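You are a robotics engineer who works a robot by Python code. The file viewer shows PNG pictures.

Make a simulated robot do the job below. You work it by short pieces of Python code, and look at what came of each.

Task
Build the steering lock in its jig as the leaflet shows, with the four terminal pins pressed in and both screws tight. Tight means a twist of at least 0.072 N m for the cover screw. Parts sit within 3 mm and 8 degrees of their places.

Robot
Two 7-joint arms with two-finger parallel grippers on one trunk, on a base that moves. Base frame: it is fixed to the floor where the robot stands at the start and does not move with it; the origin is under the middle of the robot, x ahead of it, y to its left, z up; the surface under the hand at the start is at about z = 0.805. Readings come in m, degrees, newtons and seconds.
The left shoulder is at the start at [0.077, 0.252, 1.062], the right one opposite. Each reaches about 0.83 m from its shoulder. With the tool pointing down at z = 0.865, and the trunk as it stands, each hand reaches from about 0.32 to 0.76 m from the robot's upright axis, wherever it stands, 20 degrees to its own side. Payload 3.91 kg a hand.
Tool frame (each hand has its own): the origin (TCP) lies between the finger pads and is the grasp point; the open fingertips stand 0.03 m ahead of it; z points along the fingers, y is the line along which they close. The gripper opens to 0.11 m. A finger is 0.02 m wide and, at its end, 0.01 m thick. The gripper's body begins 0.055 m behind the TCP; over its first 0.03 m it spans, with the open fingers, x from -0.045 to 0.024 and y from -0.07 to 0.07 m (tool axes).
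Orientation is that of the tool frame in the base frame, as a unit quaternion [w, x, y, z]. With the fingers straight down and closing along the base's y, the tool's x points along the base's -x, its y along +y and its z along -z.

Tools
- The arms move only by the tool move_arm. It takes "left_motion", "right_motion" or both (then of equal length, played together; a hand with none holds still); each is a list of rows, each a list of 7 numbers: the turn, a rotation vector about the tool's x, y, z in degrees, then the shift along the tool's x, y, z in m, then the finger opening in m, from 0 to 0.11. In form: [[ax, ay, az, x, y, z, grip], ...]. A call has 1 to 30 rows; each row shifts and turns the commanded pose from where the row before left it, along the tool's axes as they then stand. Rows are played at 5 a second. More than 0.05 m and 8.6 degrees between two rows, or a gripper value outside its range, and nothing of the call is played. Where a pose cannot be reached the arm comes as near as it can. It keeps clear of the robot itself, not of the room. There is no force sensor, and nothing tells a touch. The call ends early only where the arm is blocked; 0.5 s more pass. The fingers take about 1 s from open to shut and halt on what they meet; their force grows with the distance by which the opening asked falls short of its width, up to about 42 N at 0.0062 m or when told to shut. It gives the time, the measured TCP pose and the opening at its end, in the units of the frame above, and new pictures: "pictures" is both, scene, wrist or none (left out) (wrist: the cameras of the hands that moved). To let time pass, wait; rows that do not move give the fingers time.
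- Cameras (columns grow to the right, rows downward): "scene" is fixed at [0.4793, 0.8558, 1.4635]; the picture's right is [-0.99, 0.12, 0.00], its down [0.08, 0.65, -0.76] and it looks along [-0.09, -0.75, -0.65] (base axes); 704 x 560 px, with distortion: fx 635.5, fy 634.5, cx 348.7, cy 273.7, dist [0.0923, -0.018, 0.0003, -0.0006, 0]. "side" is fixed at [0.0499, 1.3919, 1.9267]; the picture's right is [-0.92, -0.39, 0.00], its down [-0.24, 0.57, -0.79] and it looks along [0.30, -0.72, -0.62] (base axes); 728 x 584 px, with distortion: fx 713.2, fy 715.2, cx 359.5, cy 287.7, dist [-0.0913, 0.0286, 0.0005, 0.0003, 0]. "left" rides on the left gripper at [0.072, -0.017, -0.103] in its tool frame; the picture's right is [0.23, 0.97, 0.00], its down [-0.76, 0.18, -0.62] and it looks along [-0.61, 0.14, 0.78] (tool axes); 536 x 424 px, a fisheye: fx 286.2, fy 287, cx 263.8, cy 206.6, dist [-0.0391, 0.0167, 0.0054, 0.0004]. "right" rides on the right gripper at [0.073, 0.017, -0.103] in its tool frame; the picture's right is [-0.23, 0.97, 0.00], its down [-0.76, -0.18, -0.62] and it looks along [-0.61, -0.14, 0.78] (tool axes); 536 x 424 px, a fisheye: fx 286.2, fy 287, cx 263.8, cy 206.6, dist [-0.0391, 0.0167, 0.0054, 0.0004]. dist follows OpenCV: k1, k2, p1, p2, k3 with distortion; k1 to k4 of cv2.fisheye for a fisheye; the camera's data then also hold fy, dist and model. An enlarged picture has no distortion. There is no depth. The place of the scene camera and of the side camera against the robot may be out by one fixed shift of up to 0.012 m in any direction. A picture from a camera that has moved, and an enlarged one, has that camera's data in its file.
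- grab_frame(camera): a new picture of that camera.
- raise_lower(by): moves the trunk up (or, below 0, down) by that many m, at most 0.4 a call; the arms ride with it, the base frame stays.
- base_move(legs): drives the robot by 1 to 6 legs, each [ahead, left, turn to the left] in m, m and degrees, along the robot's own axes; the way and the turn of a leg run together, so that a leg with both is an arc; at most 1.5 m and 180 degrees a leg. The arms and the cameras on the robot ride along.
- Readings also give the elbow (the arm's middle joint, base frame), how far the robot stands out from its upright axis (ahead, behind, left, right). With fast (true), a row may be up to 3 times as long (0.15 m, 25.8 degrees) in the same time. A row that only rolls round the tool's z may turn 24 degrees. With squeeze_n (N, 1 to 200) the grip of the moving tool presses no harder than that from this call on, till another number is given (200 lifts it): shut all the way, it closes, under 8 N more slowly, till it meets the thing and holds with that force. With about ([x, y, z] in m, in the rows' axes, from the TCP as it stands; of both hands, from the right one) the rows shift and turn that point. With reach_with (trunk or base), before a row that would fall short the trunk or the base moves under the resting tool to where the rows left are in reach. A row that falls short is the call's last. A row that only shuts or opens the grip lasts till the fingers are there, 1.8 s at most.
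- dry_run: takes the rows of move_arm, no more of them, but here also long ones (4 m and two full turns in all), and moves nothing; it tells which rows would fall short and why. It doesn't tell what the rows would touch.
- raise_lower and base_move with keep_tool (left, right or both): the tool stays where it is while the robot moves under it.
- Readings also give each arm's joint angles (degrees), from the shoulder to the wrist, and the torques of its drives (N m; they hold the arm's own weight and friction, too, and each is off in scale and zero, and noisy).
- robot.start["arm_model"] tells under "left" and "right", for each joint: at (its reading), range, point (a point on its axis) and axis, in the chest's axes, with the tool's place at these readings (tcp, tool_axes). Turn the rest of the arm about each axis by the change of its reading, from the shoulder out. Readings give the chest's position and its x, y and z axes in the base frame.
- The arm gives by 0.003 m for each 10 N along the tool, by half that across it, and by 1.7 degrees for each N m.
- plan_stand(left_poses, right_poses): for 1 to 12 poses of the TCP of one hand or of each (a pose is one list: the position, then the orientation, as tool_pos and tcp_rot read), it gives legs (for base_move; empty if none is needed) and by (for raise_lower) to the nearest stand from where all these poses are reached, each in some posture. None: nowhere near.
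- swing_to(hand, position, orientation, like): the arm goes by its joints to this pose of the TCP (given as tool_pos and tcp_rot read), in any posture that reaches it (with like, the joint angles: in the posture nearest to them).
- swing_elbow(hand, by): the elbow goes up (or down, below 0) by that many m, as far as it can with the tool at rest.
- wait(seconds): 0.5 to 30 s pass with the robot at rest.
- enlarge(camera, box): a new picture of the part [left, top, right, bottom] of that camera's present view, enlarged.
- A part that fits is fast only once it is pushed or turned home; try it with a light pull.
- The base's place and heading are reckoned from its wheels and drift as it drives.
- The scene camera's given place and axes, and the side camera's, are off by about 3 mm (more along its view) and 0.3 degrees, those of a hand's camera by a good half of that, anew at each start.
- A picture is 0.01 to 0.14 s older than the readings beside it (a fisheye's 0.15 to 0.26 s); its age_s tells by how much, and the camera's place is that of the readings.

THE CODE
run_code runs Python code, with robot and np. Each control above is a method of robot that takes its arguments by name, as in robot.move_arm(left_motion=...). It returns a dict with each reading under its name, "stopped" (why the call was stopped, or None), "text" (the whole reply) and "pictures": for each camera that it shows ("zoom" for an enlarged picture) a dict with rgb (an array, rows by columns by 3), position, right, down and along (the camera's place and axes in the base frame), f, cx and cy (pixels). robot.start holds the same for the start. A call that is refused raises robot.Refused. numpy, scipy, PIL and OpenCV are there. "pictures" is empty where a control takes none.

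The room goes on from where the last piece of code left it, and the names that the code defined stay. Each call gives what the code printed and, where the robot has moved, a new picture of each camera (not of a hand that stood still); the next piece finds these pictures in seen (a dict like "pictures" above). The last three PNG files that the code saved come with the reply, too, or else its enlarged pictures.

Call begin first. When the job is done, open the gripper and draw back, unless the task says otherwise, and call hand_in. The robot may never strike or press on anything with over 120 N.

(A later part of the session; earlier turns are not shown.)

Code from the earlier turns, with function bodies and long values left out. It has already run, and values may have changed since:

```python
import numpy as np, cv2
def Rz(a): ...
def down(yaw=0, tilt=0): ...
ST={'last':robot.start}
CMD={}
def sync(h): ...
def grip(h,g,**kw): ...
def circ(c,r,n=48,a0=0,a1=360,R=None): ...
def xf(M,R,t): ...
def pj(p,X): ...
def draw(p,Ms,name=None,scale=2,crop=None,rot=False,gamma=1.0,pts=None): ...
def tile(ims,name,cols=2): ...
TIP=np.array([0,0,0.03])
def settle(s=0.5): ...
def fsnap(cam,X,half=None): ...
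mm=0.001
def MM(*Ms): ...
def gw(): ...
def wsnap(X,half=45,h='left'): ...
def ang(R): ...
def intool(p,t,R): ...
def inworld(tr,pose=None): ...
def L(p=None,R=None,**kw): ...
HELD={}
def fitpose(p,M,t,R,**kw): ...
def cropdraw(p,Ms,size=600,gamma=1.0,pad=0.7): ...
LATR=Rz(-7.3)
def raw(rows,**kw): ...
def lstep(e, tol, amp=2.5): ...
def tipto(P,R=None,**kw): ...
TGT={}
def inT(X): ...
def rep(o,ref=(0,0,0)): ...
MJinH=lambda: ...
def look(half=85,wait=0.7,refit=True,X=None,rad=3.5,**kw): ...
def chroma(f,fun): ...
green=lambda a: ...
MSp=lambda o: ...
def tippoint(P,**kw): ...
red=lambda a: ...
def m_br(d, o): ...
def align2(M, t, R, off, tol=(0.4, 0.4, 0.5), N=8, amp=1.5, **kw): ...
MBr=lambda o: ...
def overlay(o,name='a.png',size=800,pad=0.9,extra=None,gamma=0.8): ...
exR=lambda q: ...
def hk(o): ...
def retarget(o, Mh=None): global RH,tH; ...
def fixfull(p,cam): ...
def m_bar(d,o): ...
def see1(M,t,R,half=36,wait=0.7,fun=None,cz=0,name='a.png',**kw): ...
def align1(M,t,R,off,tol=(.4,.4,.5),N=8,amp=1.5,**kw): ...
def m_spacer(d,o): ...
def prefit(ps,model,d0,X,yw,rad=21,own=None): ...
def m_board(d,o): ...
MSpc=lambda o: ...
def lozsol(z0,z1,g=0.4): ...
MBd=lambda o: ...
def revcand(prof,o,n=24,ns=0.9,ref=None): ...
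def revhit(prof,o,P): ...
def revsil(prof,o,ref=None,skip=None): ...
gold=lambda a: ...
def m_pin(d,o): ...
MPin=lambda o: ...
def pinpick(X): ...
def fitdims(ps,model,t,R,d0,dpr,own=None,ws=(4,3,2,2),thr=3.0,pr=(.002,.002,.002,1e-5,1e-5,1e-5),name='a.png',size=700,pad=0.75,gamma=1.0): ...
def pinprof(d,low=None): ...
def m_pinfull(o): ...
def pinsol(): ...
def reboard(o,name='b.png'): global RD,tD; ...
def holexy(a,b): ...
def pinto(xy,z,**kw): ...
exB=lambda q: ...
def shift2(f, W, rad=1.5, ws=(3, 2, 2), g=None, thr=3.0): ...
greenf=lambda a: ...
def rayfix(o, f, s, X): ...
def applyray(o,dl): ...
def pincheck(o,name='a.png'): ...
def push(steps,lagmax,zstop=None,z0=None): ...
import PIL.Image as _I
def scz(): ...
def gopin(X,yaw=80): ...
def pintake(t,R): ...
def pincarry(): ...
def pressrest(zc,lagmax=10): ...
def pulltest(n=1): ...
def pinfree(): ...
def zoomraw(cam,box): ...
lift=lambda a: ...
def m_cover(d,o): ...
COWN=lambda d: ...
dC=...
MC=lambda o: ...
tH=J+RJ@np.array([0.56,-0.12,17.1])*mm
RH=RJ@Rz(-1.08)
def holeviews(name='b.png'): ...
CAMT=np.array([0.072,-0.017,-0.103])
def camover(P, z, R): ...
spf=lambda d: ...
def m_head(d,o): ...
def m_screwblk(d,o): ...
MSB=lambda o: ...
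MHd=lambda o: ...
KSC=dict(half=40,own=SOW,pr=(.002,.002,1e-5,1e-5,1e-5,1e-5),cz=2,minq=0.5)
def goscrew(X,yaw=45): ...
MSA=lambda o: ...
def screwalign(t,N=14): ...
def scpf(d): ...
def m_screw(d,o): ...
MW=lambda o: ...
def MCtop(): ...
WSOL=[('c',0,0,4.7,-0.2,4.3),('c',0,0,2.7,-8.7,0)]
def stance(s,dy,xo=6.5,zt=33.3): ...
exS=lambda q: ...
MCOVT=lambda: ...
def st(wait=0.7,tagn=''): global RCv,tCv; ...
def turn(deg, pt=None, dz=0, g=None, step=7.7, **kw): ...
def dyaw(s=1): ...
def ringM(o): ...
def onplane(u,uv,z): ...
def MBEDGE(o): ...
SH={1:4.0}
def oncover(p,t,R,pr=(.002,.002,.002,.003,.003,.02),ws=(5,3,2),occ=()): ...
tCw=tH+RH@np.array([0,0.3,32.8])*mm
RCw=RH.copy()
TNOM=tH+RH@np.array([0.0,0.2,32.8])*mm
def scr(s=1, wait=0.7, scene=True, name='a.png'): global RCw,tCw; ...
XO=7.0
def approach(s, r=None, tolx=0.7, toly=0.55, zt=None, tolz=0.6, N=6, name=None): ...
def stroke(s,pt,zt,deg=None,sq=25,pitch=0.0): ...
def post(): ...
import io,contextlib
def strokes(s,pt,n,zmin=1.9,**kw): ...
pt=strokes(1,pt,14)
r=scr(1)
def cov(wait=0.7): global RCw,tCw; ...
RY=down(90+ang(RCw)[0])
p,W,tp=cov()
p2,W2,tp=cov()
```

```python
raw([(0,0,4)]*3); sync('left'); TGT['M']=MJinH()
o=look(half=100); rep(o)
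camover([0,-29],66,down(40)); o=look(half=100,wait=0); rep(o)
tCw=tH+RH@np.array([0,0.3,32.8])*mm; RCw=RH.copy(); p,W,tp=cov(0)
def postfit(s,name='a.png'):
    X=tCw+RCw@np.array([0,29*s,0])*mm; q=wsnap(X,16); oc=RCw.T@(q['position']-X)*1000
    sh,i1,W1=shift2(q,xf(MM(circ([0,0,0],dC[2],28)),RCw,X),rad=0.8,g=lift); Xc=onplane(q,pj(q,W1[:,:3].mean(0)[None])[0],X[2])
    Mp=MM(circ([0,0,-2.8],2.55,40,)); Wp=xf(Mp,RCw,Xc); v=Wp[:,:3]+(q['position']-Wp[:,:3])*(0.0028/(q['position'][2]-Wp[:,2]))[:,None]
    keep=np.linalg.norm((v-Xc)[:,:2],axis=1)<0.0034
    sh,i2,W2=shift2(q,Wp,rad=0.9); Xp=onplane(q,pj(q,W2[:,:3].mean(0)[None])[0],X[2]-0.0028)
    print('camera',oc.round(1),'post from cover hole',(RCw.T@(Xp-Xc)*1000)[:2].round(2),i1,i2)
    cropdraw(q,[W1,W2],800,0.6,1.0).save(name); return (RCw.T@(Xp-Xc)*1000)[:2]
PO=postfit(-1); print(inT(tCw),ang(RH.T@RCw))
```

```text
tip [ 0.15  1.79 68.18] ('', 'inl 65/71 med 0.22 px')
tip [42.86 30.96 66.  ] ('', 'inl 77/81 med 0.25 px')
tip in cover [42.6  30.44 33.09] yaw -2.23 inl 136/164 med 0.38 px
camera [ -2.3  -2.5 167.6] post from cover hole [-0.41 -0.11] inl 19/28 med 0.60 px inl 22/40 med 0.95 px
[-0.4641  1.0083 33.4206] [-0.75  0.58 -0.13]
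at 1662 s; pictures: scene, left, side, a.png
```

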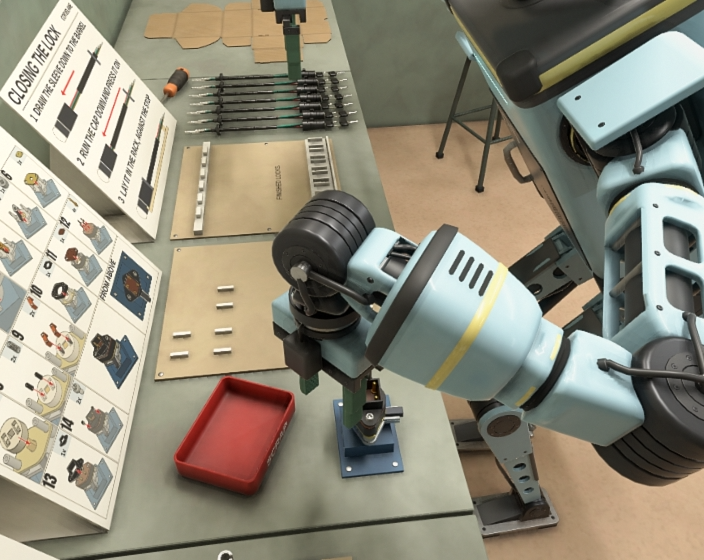

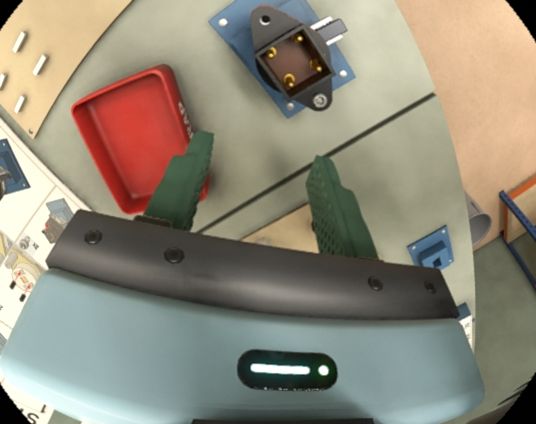

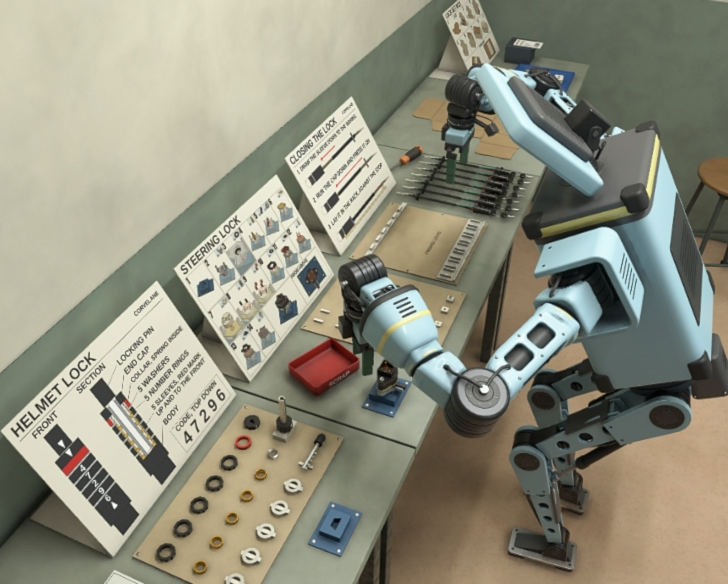

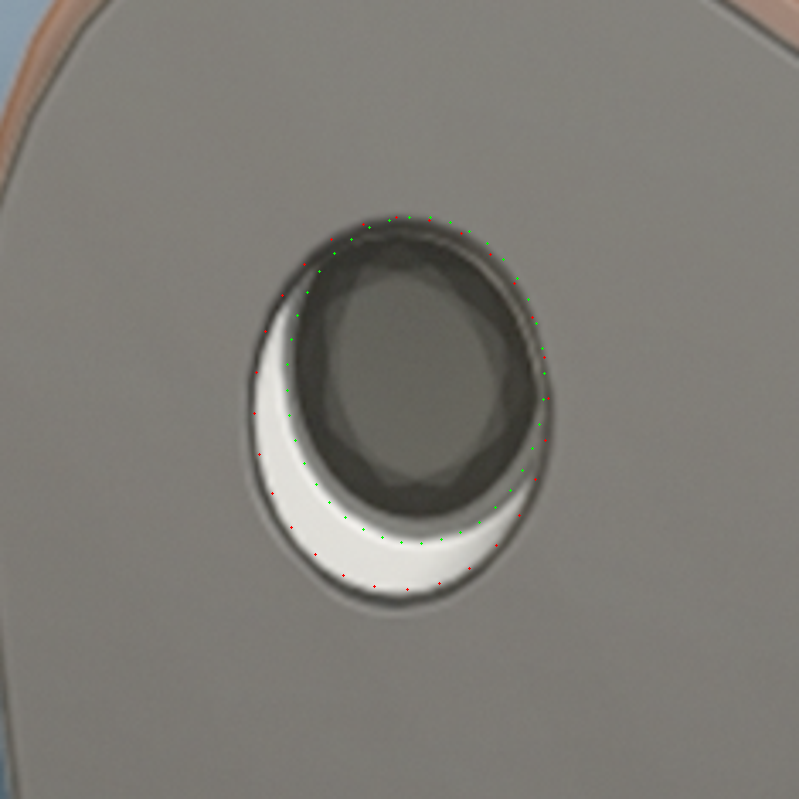

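```python
def goscrew(X,yaw):
    c,Rc=CMD['left']; L([c[0],c[1],0.96],Rc,quiet=True,g=0.016)
    R=down(yaw); off=-R[:,0]*XO
    L([0.42,0.28,0.96],down(0),quiet=True); print(ST['last']['left_joint angles']); L([0.40,0.15,0.96],R,quiet=True); print(ST['last']['left_joint angles'])
    P=X+off*mm; L([P[0],P[1],0.93],R,quiet=True); tipto(P+[0,0,0.022],step=0.012); print(ST['last']['left_joint angles'])
XS1=np.array([0.3753,0.0496,0.8145]); RAL=Rz(-45-90); Rb=RAL.T@Rz(-0.4)
goscrew(XS1,-45)
t,R,p=see1(MSA,XS1,RAL,**KSC)
```

```text
[117.0, 60.8, -67.4, 124.3, 97.9, -106.3, 64.2]
[121.3, 40.2, -74.5, 125.1, 98.4, -102.6, 40.8]
left t 1669.9 pos [0.3808 0.0439 0.8654] yaw/tilt/roll [-44.82   0.11   0.04] grip 0.0158 meas-cmd mm [ 0.6 -0.8 -1.1] rot [-0.04 -0.11  0.18]
[117.9, 22.4, -87.5, 120.8, 87.0, -92.8, 53.2]
part [0.3738 0.0509 0.8145] ypr [-135.   -0.    0.] tip in part [-0.16  9.02 22.  ] inl 103/120 med 0.45 px
at 1671 s; pictures: scene, left, side, a.png
```

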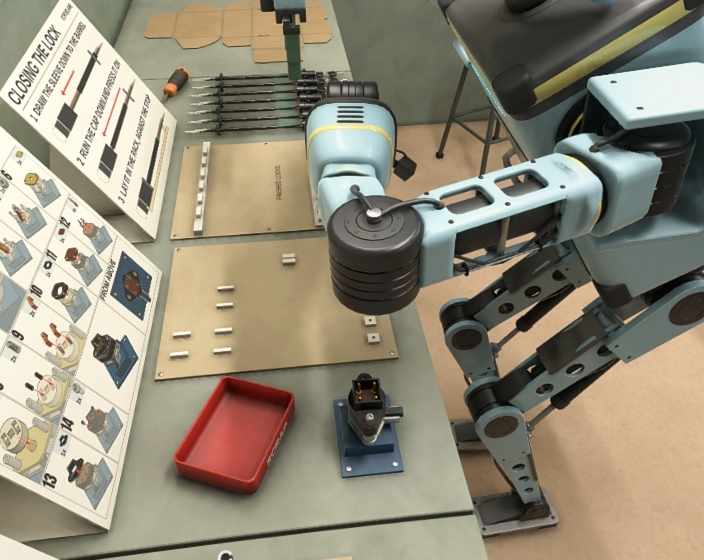

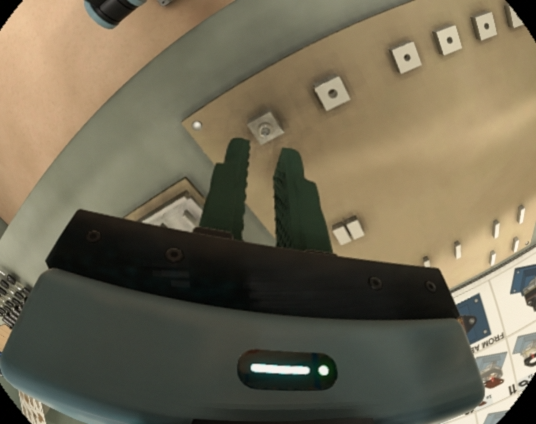

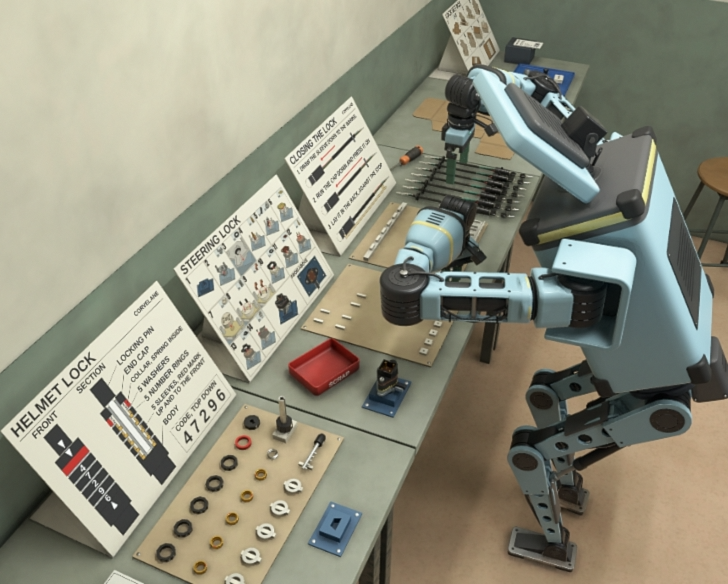

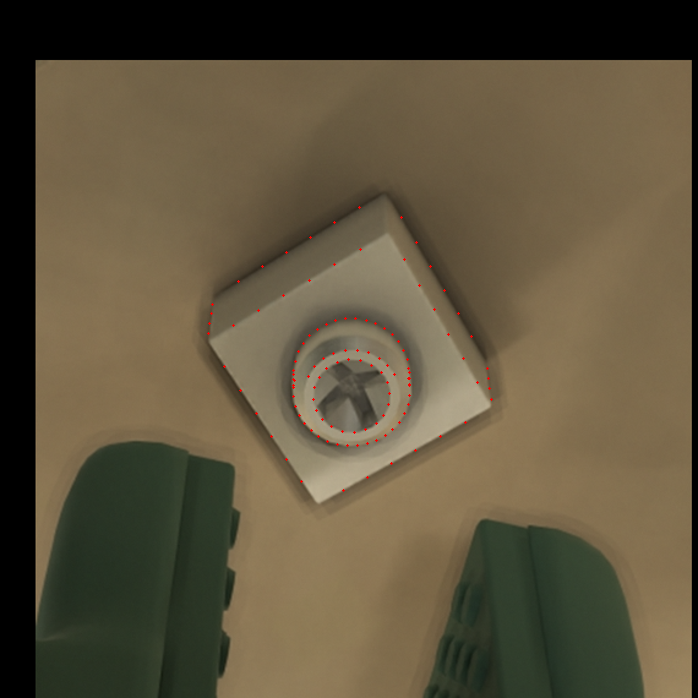

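```python
tipto(t+RAL@np.array([0,XO,7.4])*mm,step=0.005,quiet=True); grip('left',0.0128); print(gw())
t,R,p=align1(MSA,t,RAL,[0,XO,7.4],tol=(.5,.6,.7),**KSC)
raw([(0,0,-1)]*5); tS=t
for i in range(5):
    if i: raw([(0,0,-1)])
    t,R,p=see1(MSA,tS,RAL,**KSC); print(np.array(ST['last']['left_joint torques']),ST['last']['left_tool_pos'])
```

```text
left t 1672.1 pos [0.379  0.0452 0.8502] yaw/tilt/roll [-44.82   0.06   0.15] grip 0.0128 meas-cmd mm [ 0.3 -0.8 -1.7] rot [ 0.06 -0.15  0.18]
0.0128
part [0.3747 0.0506 0.8145] ypr [-135.   -0.    0.] tip in part [0.44 6.12 7.4 ] inl 71/107 med 0.36 px
part [0.3748 0.0507 0.8145] ypr [-135.   -0.    0.] tip in part [-0.09  6.9   7.39] inl 76/112 med 0.50 px
part [0.3744 0.0509 0.8145] ypr [-135.   -0.    0.] tip in part [-0.15  7.29  2.39] inl 82/104 med 0.54 px
[16.11 -0.02  7.88 -0.11  0.14 -0.05 -0.17] [0.3802, 0.0454, 0.8465]
part [0.3744 0.0509 0.8145] ypr [-135.   -0.    0.] tip in part [-0.15  7.29  1.39] inl 79/100 med 0.49 px
[15.98 -0.28  7.94 -0.16  0.06 -0.03 -0.16] [0.3793, 0.0435, 0.8455]
part [0.3744 0.051  0.8145] ypr [-135.   -0.    0.] tip in part [-0.13  7.37  0.39] inl 73/101 med 0.46 px
[15.79  0.08  7.78  0.11  0.05 -0.04 -0.17] [0.381, 0.0451, 0.844]
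part [0.374  0.0512 0.8145] ypr [-135.   -0.    0.] tip in part [-0.23  7.83 -0.61] inl 65/100 med 0.64 px
[15.11  0.11  6.91 -0.14  0.08  0.01 -0.14] [0.381, 0.0451, 0.844]
part [0.3736 0.0514 0.8145] ypr [-135.   -0.   -0.] tip in part [-0.37  8.3  -1.61] inl 59/102 med 0.71 px
[14.76 -0.25  6.43 -0.36 -0.02  0.06 -0.13] [0.381, 0.0451, 0.844]
at 1680 s; pictures: scene, left, side, a.png
```

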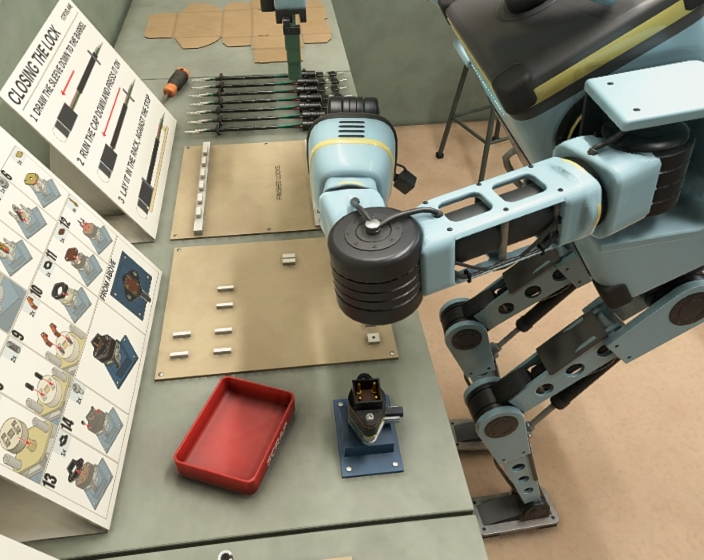

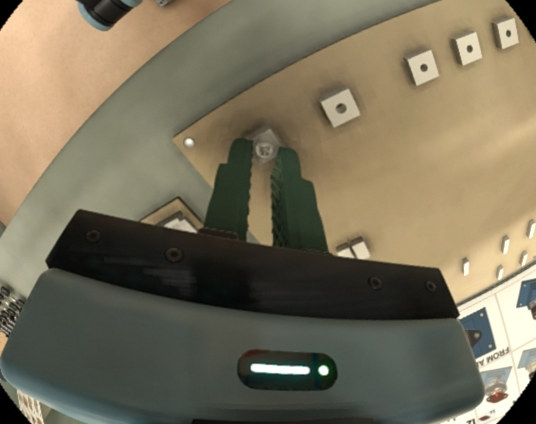

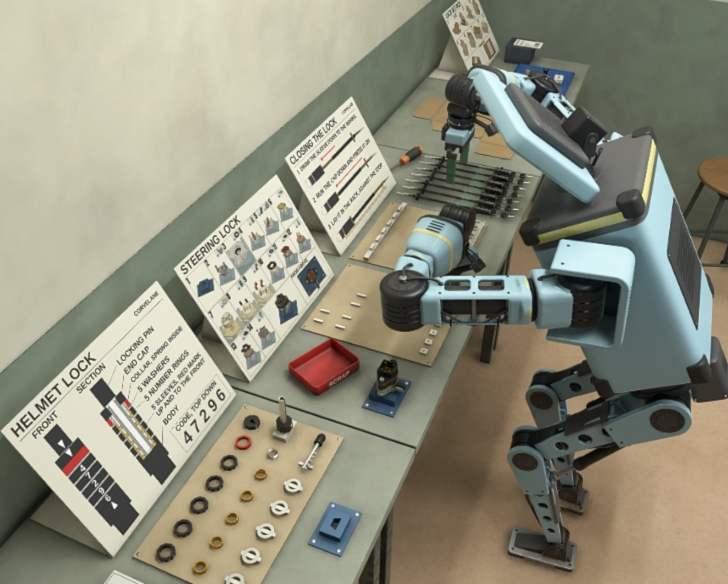

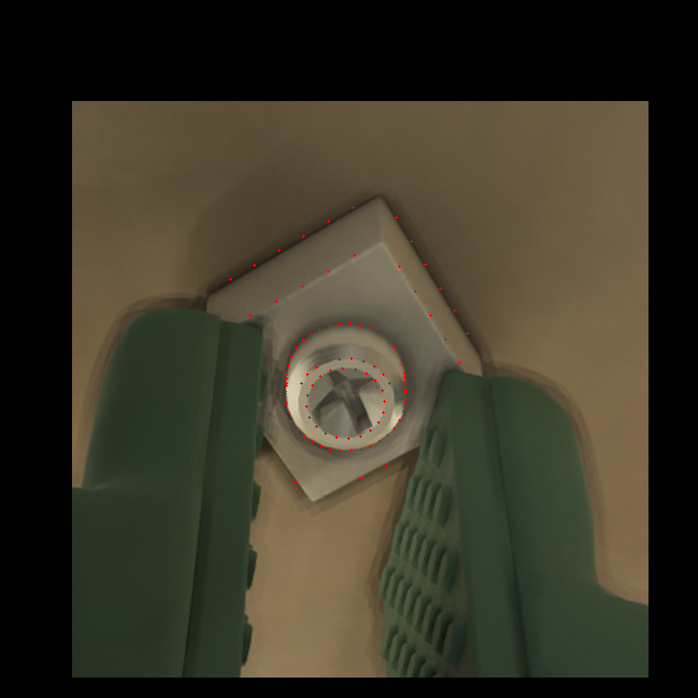

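```python
raw([(0,0,1)]*3)
tS,p,ok=screwalign(tS); print(ok)
if ok:
    c,Rc=CMD['left']; trS=(Rc.T@(tS-c)*[1,0,1],Rc.T@RAL); print(trS[0]*1000)
    grip('left',0,squeeze_n=25); print(gw()); settle(0.5)
    p0=wsnap(tS+[0,0,0.002],30)
    raw([(0,0,1)]*9+[(0,0,3)]*3); settle(0.7); print(gw())
    t,R=inworld(trS); p1=wsnap(t+[0,0,0.002],30)
    tile([cropdraw(q,[xf(MW(R.T@(q['position']-tt)*1000),R,tt)],800,0.7,1.2) for q,tt in((p0,tS),(p1,t))],'a.png')
```

```text
part [0.3758 0.0505 0.8145] ypr [-135.   -0.    0.] tip in part [0.6  6.05 1.39] inl 76/101 med 0.40 px
part [0.3758 0.0506 0.8145] ypr [-135.   -0.    0.] tip in part [-0.01  6.86  1.38] inl 69/101 med 0.37 px
part [0.3754 0.0509 0.8145] ypr [-135.   -0.    0.] tip in part [-0.1   7.38  0.39] inl 74/101 med 0.46 px
True
[ 7.3761 -0.     30.3859]
left t 1684.9 pos [0.379  0.0444 0.8445] yaw/tilt/roll [-44.92   0.11   0.04] grip 0.0078 meas-cmd mm [-1.7 -1.3 -0.4] rot [-0.04 -0.11  0.08]
0.0078
0.0078
at 1689 s; pictures: scene, left, side, a.png
```

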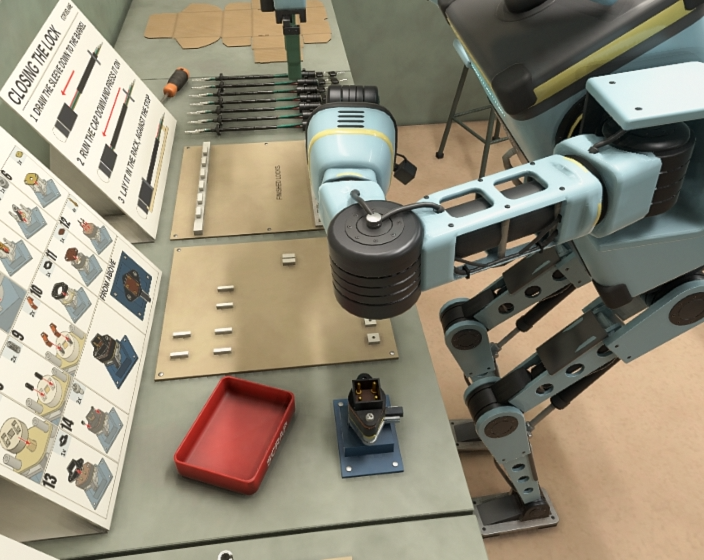

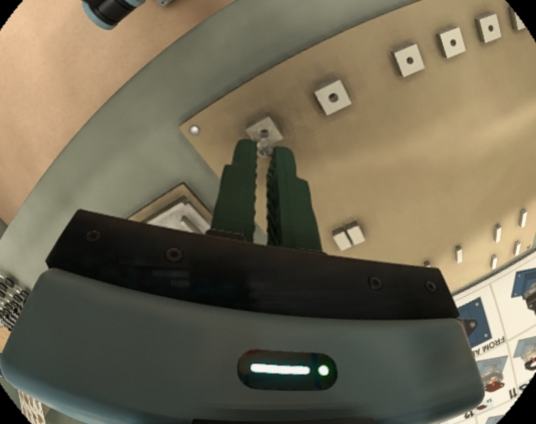

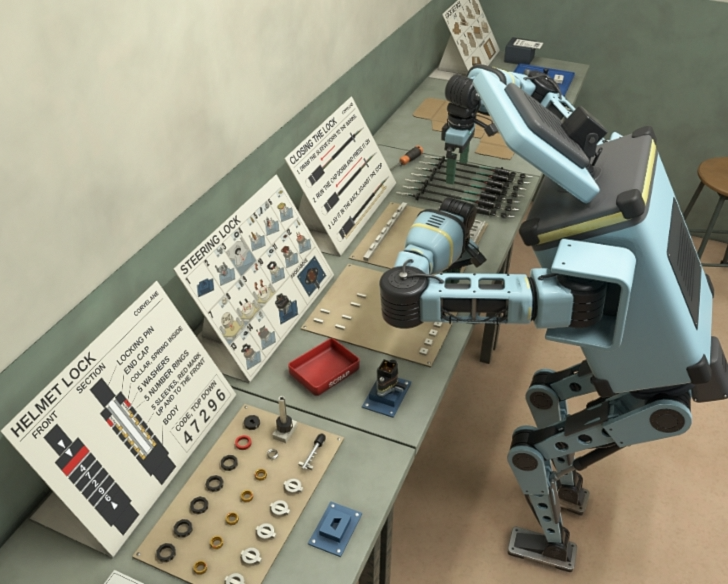

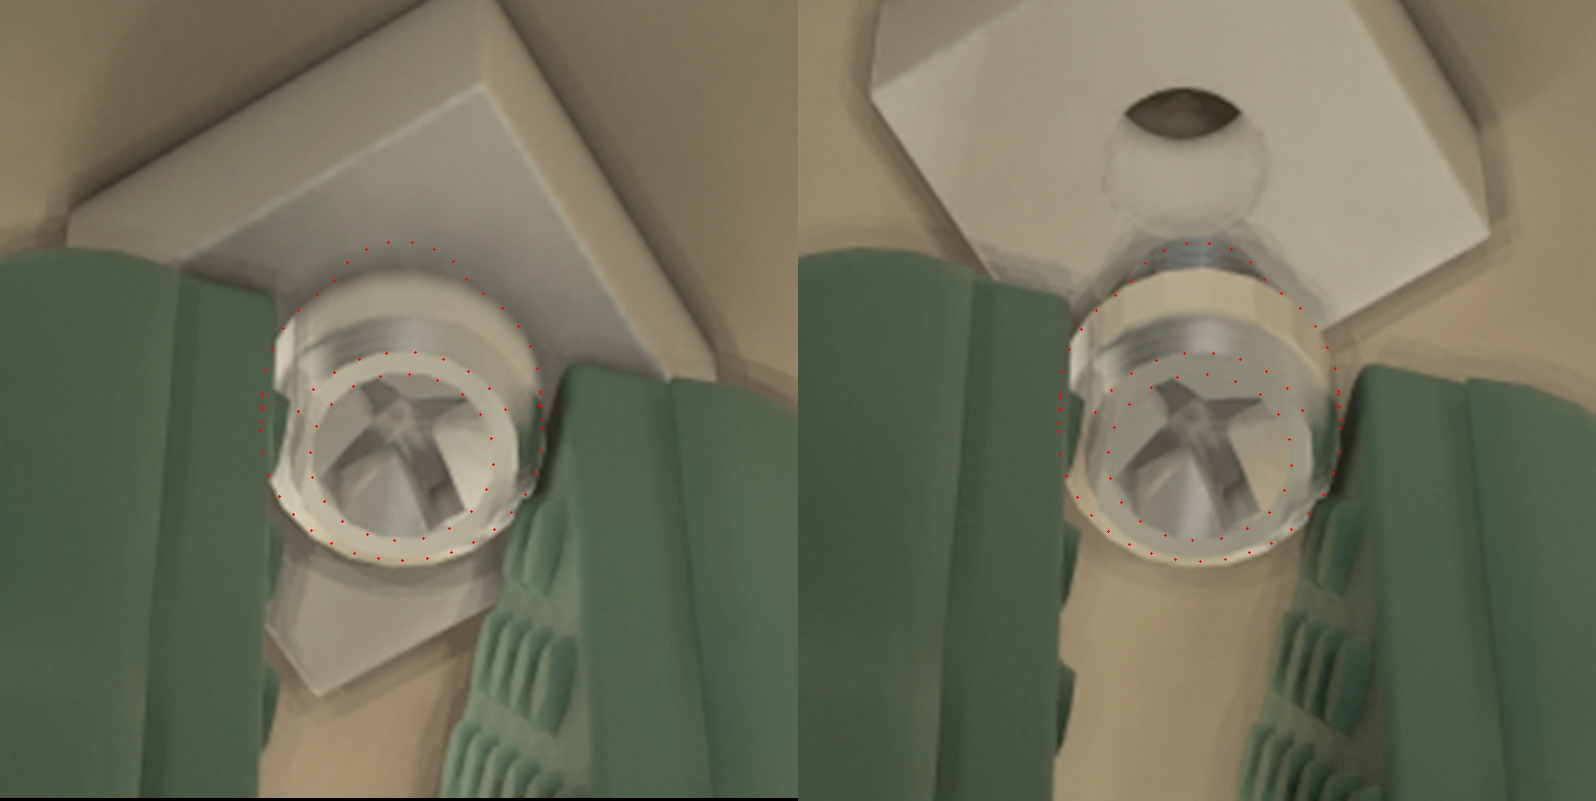

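```python
u=CAMT-trS[0]; t0=trS[0]+u*(0.031-trS[0][2])/u[2]; c,Rc=p1['cmd']['left']
t,R,W,info=fitpose(p1,MW,c+Rc@t0,Rc@trS[1],pr=(.001,.001,1e-5,1e-5,1e-5,1e-5),ws=(4,3,2)); trS=intool(p1,t,R); print(trS[0]*1000,info)
HELD.clear(); HELD.update(M=MW,tr=trS,solid=WSOL,own=None,half=30,c=(0,0,0))
c,Rc=CMD['left']; L([c[0],c[1],0.96],Rc,quiet=True)
L([0.41,0.25,0.96],down(-80),quiet=True); print(ST['last']['left_joint angles'])
tippoint([-1,-36,80],R=down(-99),quiet=True); tippoint([-1,-36,60],step=0.008); print(ST['last']['left_joint angles'])
tCw=tH+RH@np.array([-0.4,0.5,32.8])*mm; p,W,tp=cov()
f=fsnap('scene',TNOM+RH@np.array([0,-20,10])*mm,34)
tile([cropdraw(p,[W],800,0.6,0.7),_I.fromarray(f['rgb'])],'a.png')
```

```text
[ 7.1391  0.0418 31.0006] inl 19/40 med 0.59 px
[119.7, 57.9, -71.5, 126.6, 99.3, -103.8, -10.5]
left t 1693.3 pos [0.4037 0.3626 0.9274] yaw/tilt/roll [-98.92  -0.25   0.06] grip 0.0078 meas-cmd mm [-2.1 -1.  -2.1] rot [ 0.24 -0.1   0.08]
[112.1, 76.3, -69.2, 124.9, 94.4, -100.7, -50.3]
tip in cover [ -1.33 -37.72  25.53] yaw -2.3 inl 134/163 med 0.25 px
at 1694 s; pictures: scene, left, side, a.png
```

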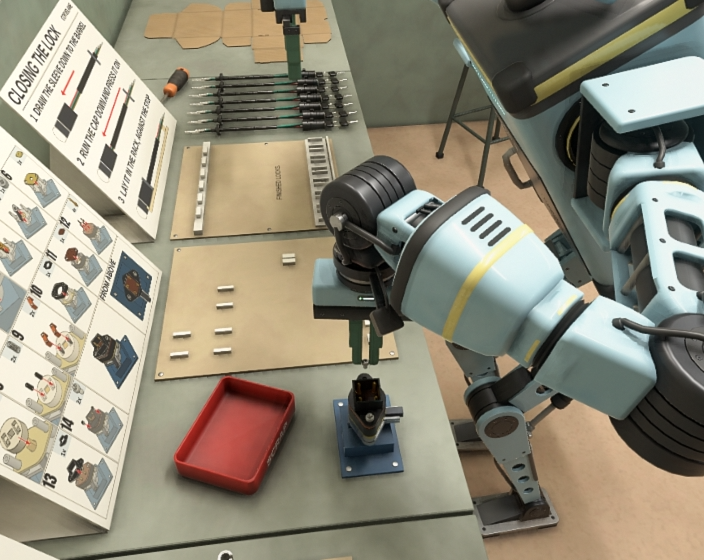

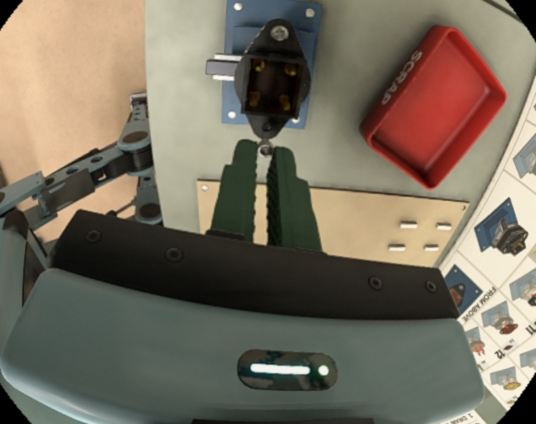

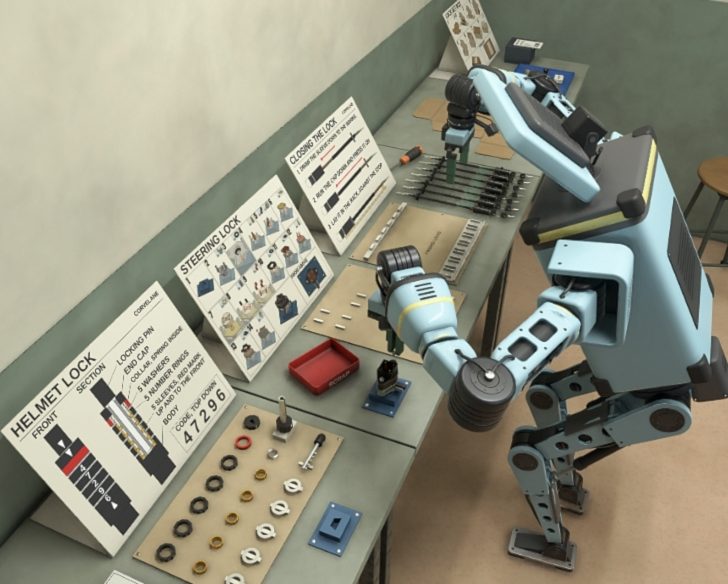

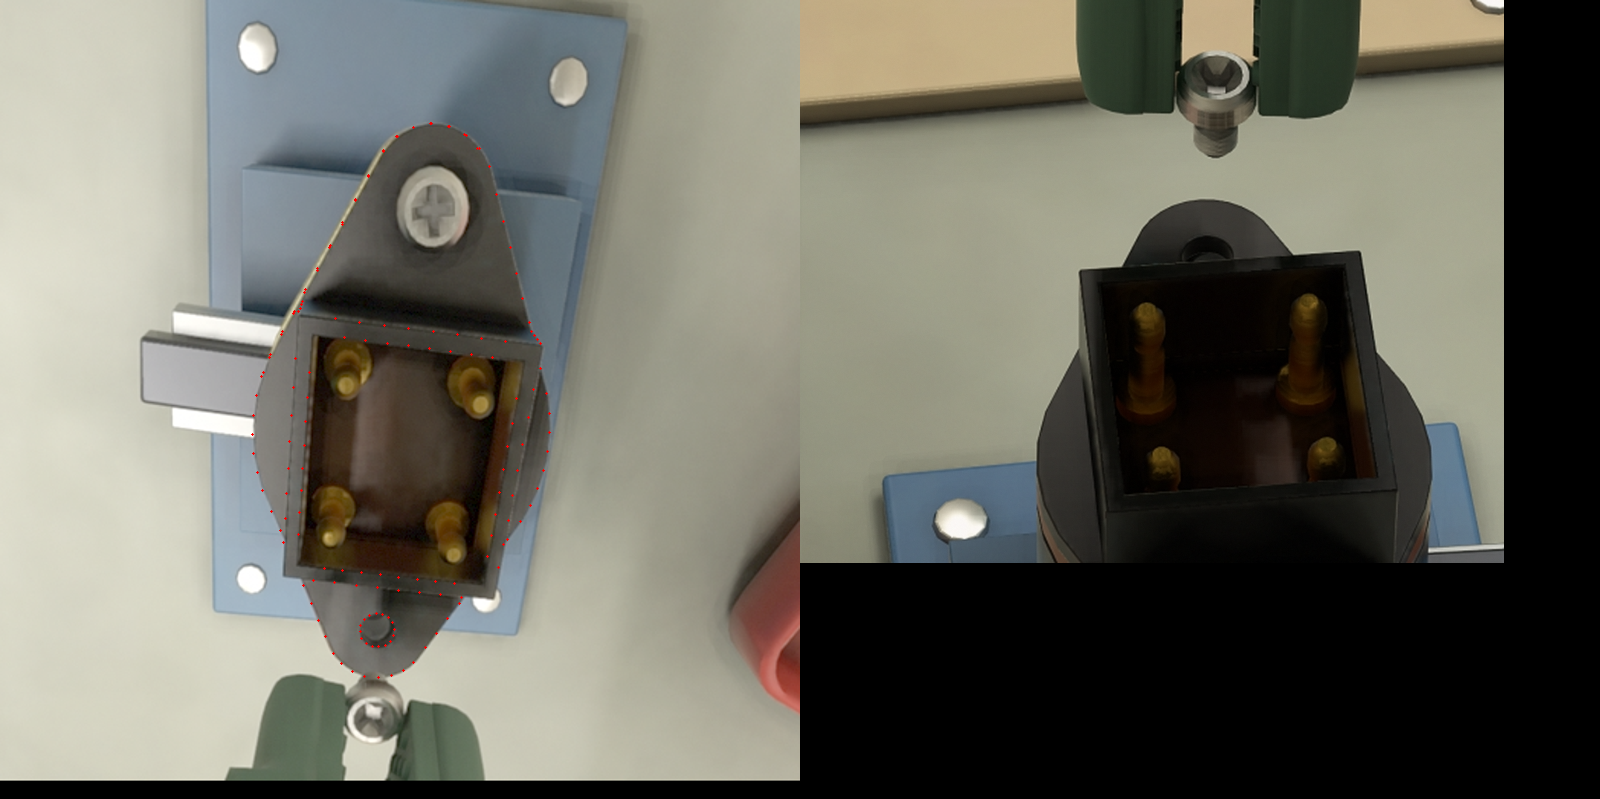

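```python
HB=np.array([-0.35,-29.15])
def heldinC():
    t,R=inworld(HELD['tr']); return RCw.T@(t-tCw)*1000
def heldto(P,**kw):
    c,Rc=CMD['left']; L(c+RCw@(np.array(P)-heldinC())*mm,**kw)
heldto([*HB,17],step=0.005,quiet=True); p,W,tp=cov(); print(heldinC())
heldto([*HB,11.5],step=0.003,quiet=True); p,W,tp=cov(); print(heldinC())
SH[-1]=heldinC()[2]; r=scr(-1,0); print('model',heldinC().round(2))
```

```text
tip in cover [ -0.72 -37.2   18.45] yaw -2.34 inl 132/159 med 0.34 px
[  0.1565 -30.1037  17.4915]
tip in cover [ -0.95 -35.49  12.67] yaw -2.15 inl 127/154 med 0.33 px
[ -0.0589 -28.4086  11.6914]
screw [ -0.12 -28.04  12.48] tip z 12.83 in tool [ 7.42 -0.06 30.34] dy -6.8 w 7.8 120/137 med 0.34 | 75/185[0.7 0.4] | 108/121  j7 -0.11
model [ -0.05 -28.34  11.82]
at 1697 s; pictures: scene, left, side, a.png
```

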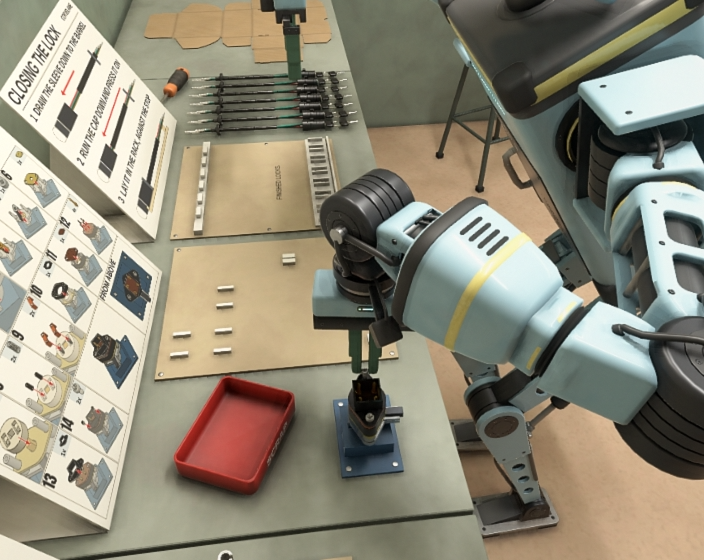

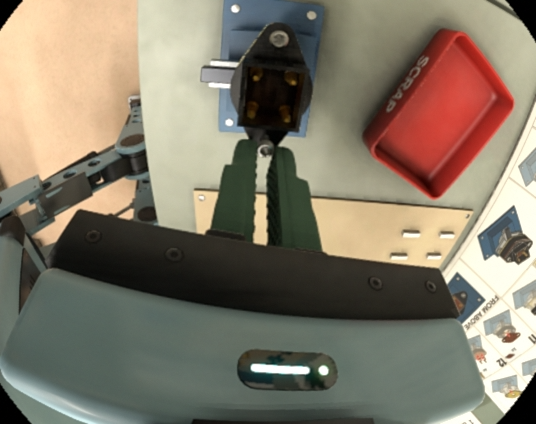

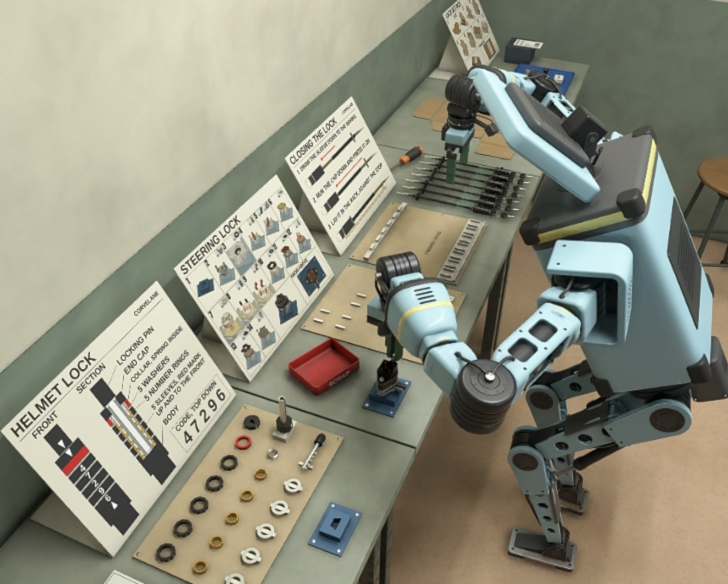

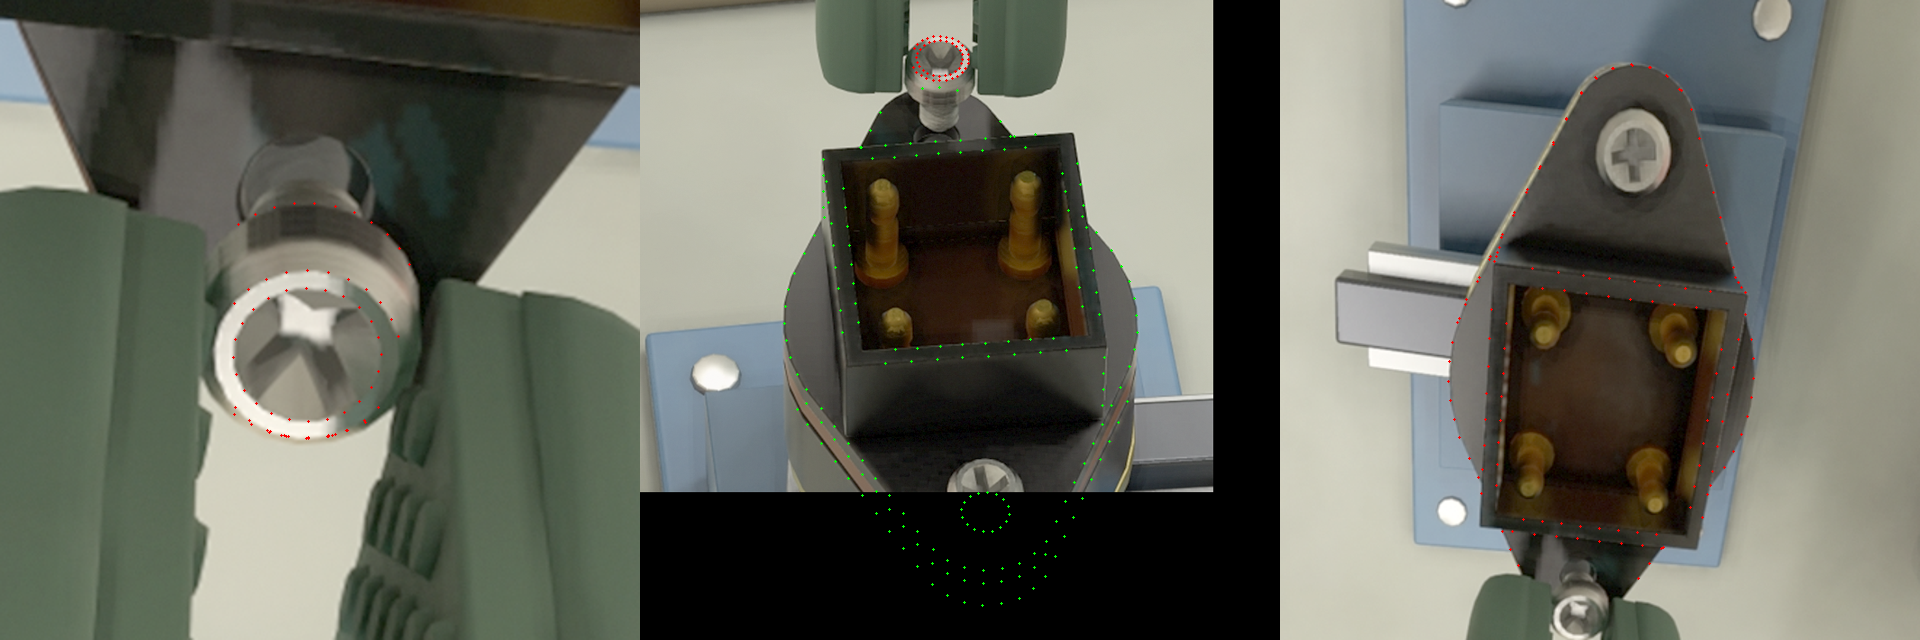

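```python
def covq():
    buf=io.StringIO()
    with contextlib.redirect_stdout(buf): p,W,tp=cov()
    h=heldinC(); SH[-1]=h[2]; return h,buf.getvalue().split('yaw')[1].strip(),p,W
for i in range(25):
    h,inf,p,W=covq(); e=h-np.r_[HB,10.3]; print(i,e.round(2),inf)
    if lstep(RCw@e,(.17,.17,.6),1.4): break
z0=h[2]
for i in range(8):
    raw([(0,0,-1)]); z0-=1; h,inf,p,W=covq(); e=h[:2]-HB
    print('h',h.round(2),'err',e.round(2),'lag %.2f'%(h[2]-z0),inf,np.array(ST['last']['left_joint torques']))
    if np.linalg.norm(e)>0.75 and h[2]>5.5: print('sideways'); break
    if h[2]-z0>1.0: break
q=wsnap(inworld(HELD['tr'])[0]+[0,0,0.003],26); f=fsnap('scene',TNOM+RH@np.array([0,-27,5])*mm,16)
tile([_I.fromarray((255*(u['rgb']/255.)**0.6).astype(np.uint8)) for u in(q,f,p)],'a.png',3) if False else tile([draw(q,[],scale=1.1,gamma=0.6),draw(f,[],scale=1,gamma=0.6),cropdraw(p,[W],580,0.6,0.6)],'a.png',3)
```

```text
0 [0.31 0.83 1.42] -2.2 inl 117/137 med 0.36 px
1 [-0.16 -0.25  0.41] -2.21 inl 122/138 med 0.28 px
2 [-0.22 -0.25  0.37] -2.2 inl 120/138 med 0.29 px
3 [-0.17 -0.07  0.45] -2.19 inl 120/138 med 0.28 px
h [ -0.51 -29.24  10.71] err [-0.16 -0.09] lag 0.97 -2.18 inl 119/137 med 0.30 px [10.48  2.4   7.46 -0.93  0.05 -0.04 -0.12]
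h [ -1.44 -29.11   9.36] err [-1.09  0.04] lag 0.61 -2.13 inl 115/137 med 0.31 px [10.81  2.36  7.43 -0.8   0.06 -0.06 -0.14]
sideways
at 1704 s; pictures: scene, side
```

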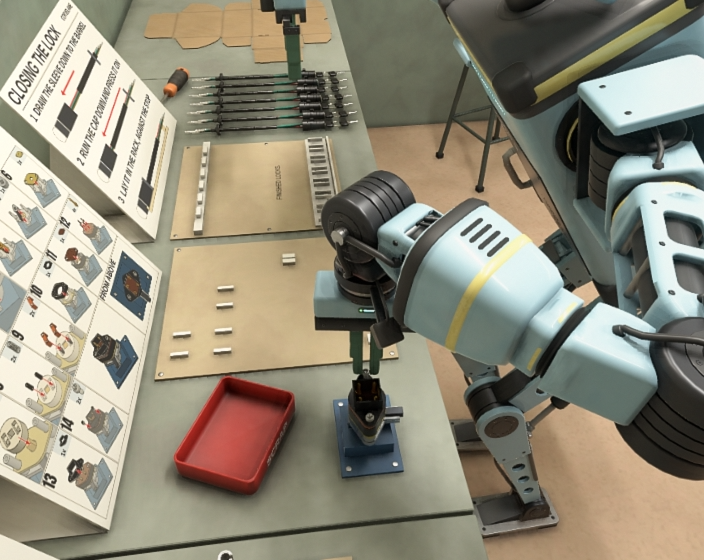

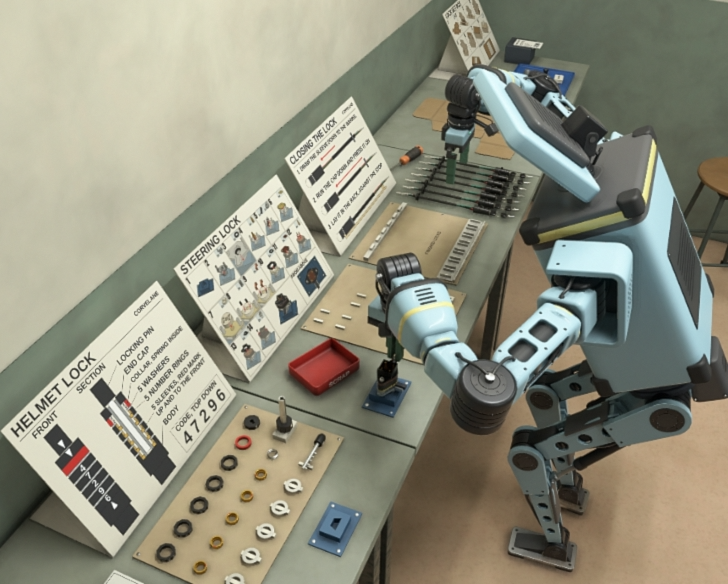

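```python
z0=h[2]; nfix=0
for i in range(16):
    e=h[:2]-HB; el=LATR.T@RCw@np.r_[e,0]
    if np.abs(el[:2]).max()>0.55 and h[2]>5.2:
        nfix+=1
        if nfix>5: break
        raw([tuple(np.where(abs(el)>0.55,-np.sign(el),0))])
    else: raw([(0,0,-1)]); z0-=1
    h,inf,p,W=covq(); e=h[:2]-HB
    print('h',h.round(2),'err',e.round(2),'lag %.2f'%(h[2]-z0),inf,np.array(ST['last']['left_joint torques']))
    if h[2]>5.2: z0=0.5*(z0+h[2]) if h[2]-z0<0.7 else z0
    if h[2]-z0>1.2: break
q=wsnap(inworld(HELD['tr'])[0]+[0,0,0.003],26); f=fsnap('scene',TNOM+RH@np.array([0,-27,5])*mm,16)
tile([draw(q,[],scale=1.1,gamma=0.6),draw(f,[],scale=1,gamma=0.6),cropdraw(p,[W],580,0.6,0.6)],'a.png',2)
```

```text
h [ -0.4  -29.23   9.41] err [-0.05 -0.08] lag 0.06 -2.13 inl 117/137 med 0.26 px [10.63  2.88  7.39 -0.74  0.09  0.   -0.13]
h [ -0.42 -29.23   8.38] err [-0.07 -0.08] lag -0.01 -2.16 inl 112/136 med 0.31 px [10.85  2.68  7.71 -0.94  0.04 -0.05 -0.13]
h [  0.69 -29.33   7.33] err [ 1.04 -0.18] lag -0.06 -2.27 inl 119/136 med 0.31 px [10.74  2.57  7.65 -0.79  0.08 -0.02 -0.15]
h [ -0.46 -29.22   7.47] err [-0.11 -0.07] lag 0.12 -2.11 inl 113/136 med 0.27 px [10.58  2.68  7.59 -0.77  0.06 -0.03 -0.14]
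h [ -0.42 -29.26   6.4 ] err [-0.07 -0.11] lag -0.02 -2.12 inl 113/136 med 0.24 px [10.69  3.16  7.82 -1.01  0.07 -0.05 -0.14]
h [ -0.46 -29.23   5.31] err [-0.11 -0.08] lag -0.10 -2.11 inl 113/136 med 0.29 px [10.74  2.86  7.47 -0.88  0.07 -0.01 -0.13]
h [ -0.64 -29.48   3.77] err [-0.29 -0.33] lag -0.58 -1.39 inl 115/136 med 0.27 px [10.94  3.15  7.83 -0.95  0.04 -0.06 -0.12]
h [ -0.65 -29.5    3.65] err [-0.3  -0.35] lag 0.29 -1.36 inl 111/134 med 0.27 px [10.1   3.59  7.08 -1.   -0.15 -0.23 -0.15]
h [ -0.65 -29.5    3.58] err [-0.3  -0.35] lag 1.22 -1.33 inl 112/134 med 0.27 px [ 9.27  3.76  6.12 -1.38 -0.4  -0.38 -0.14]
at 1716 s; pictures: scene, left, side, a.png
```

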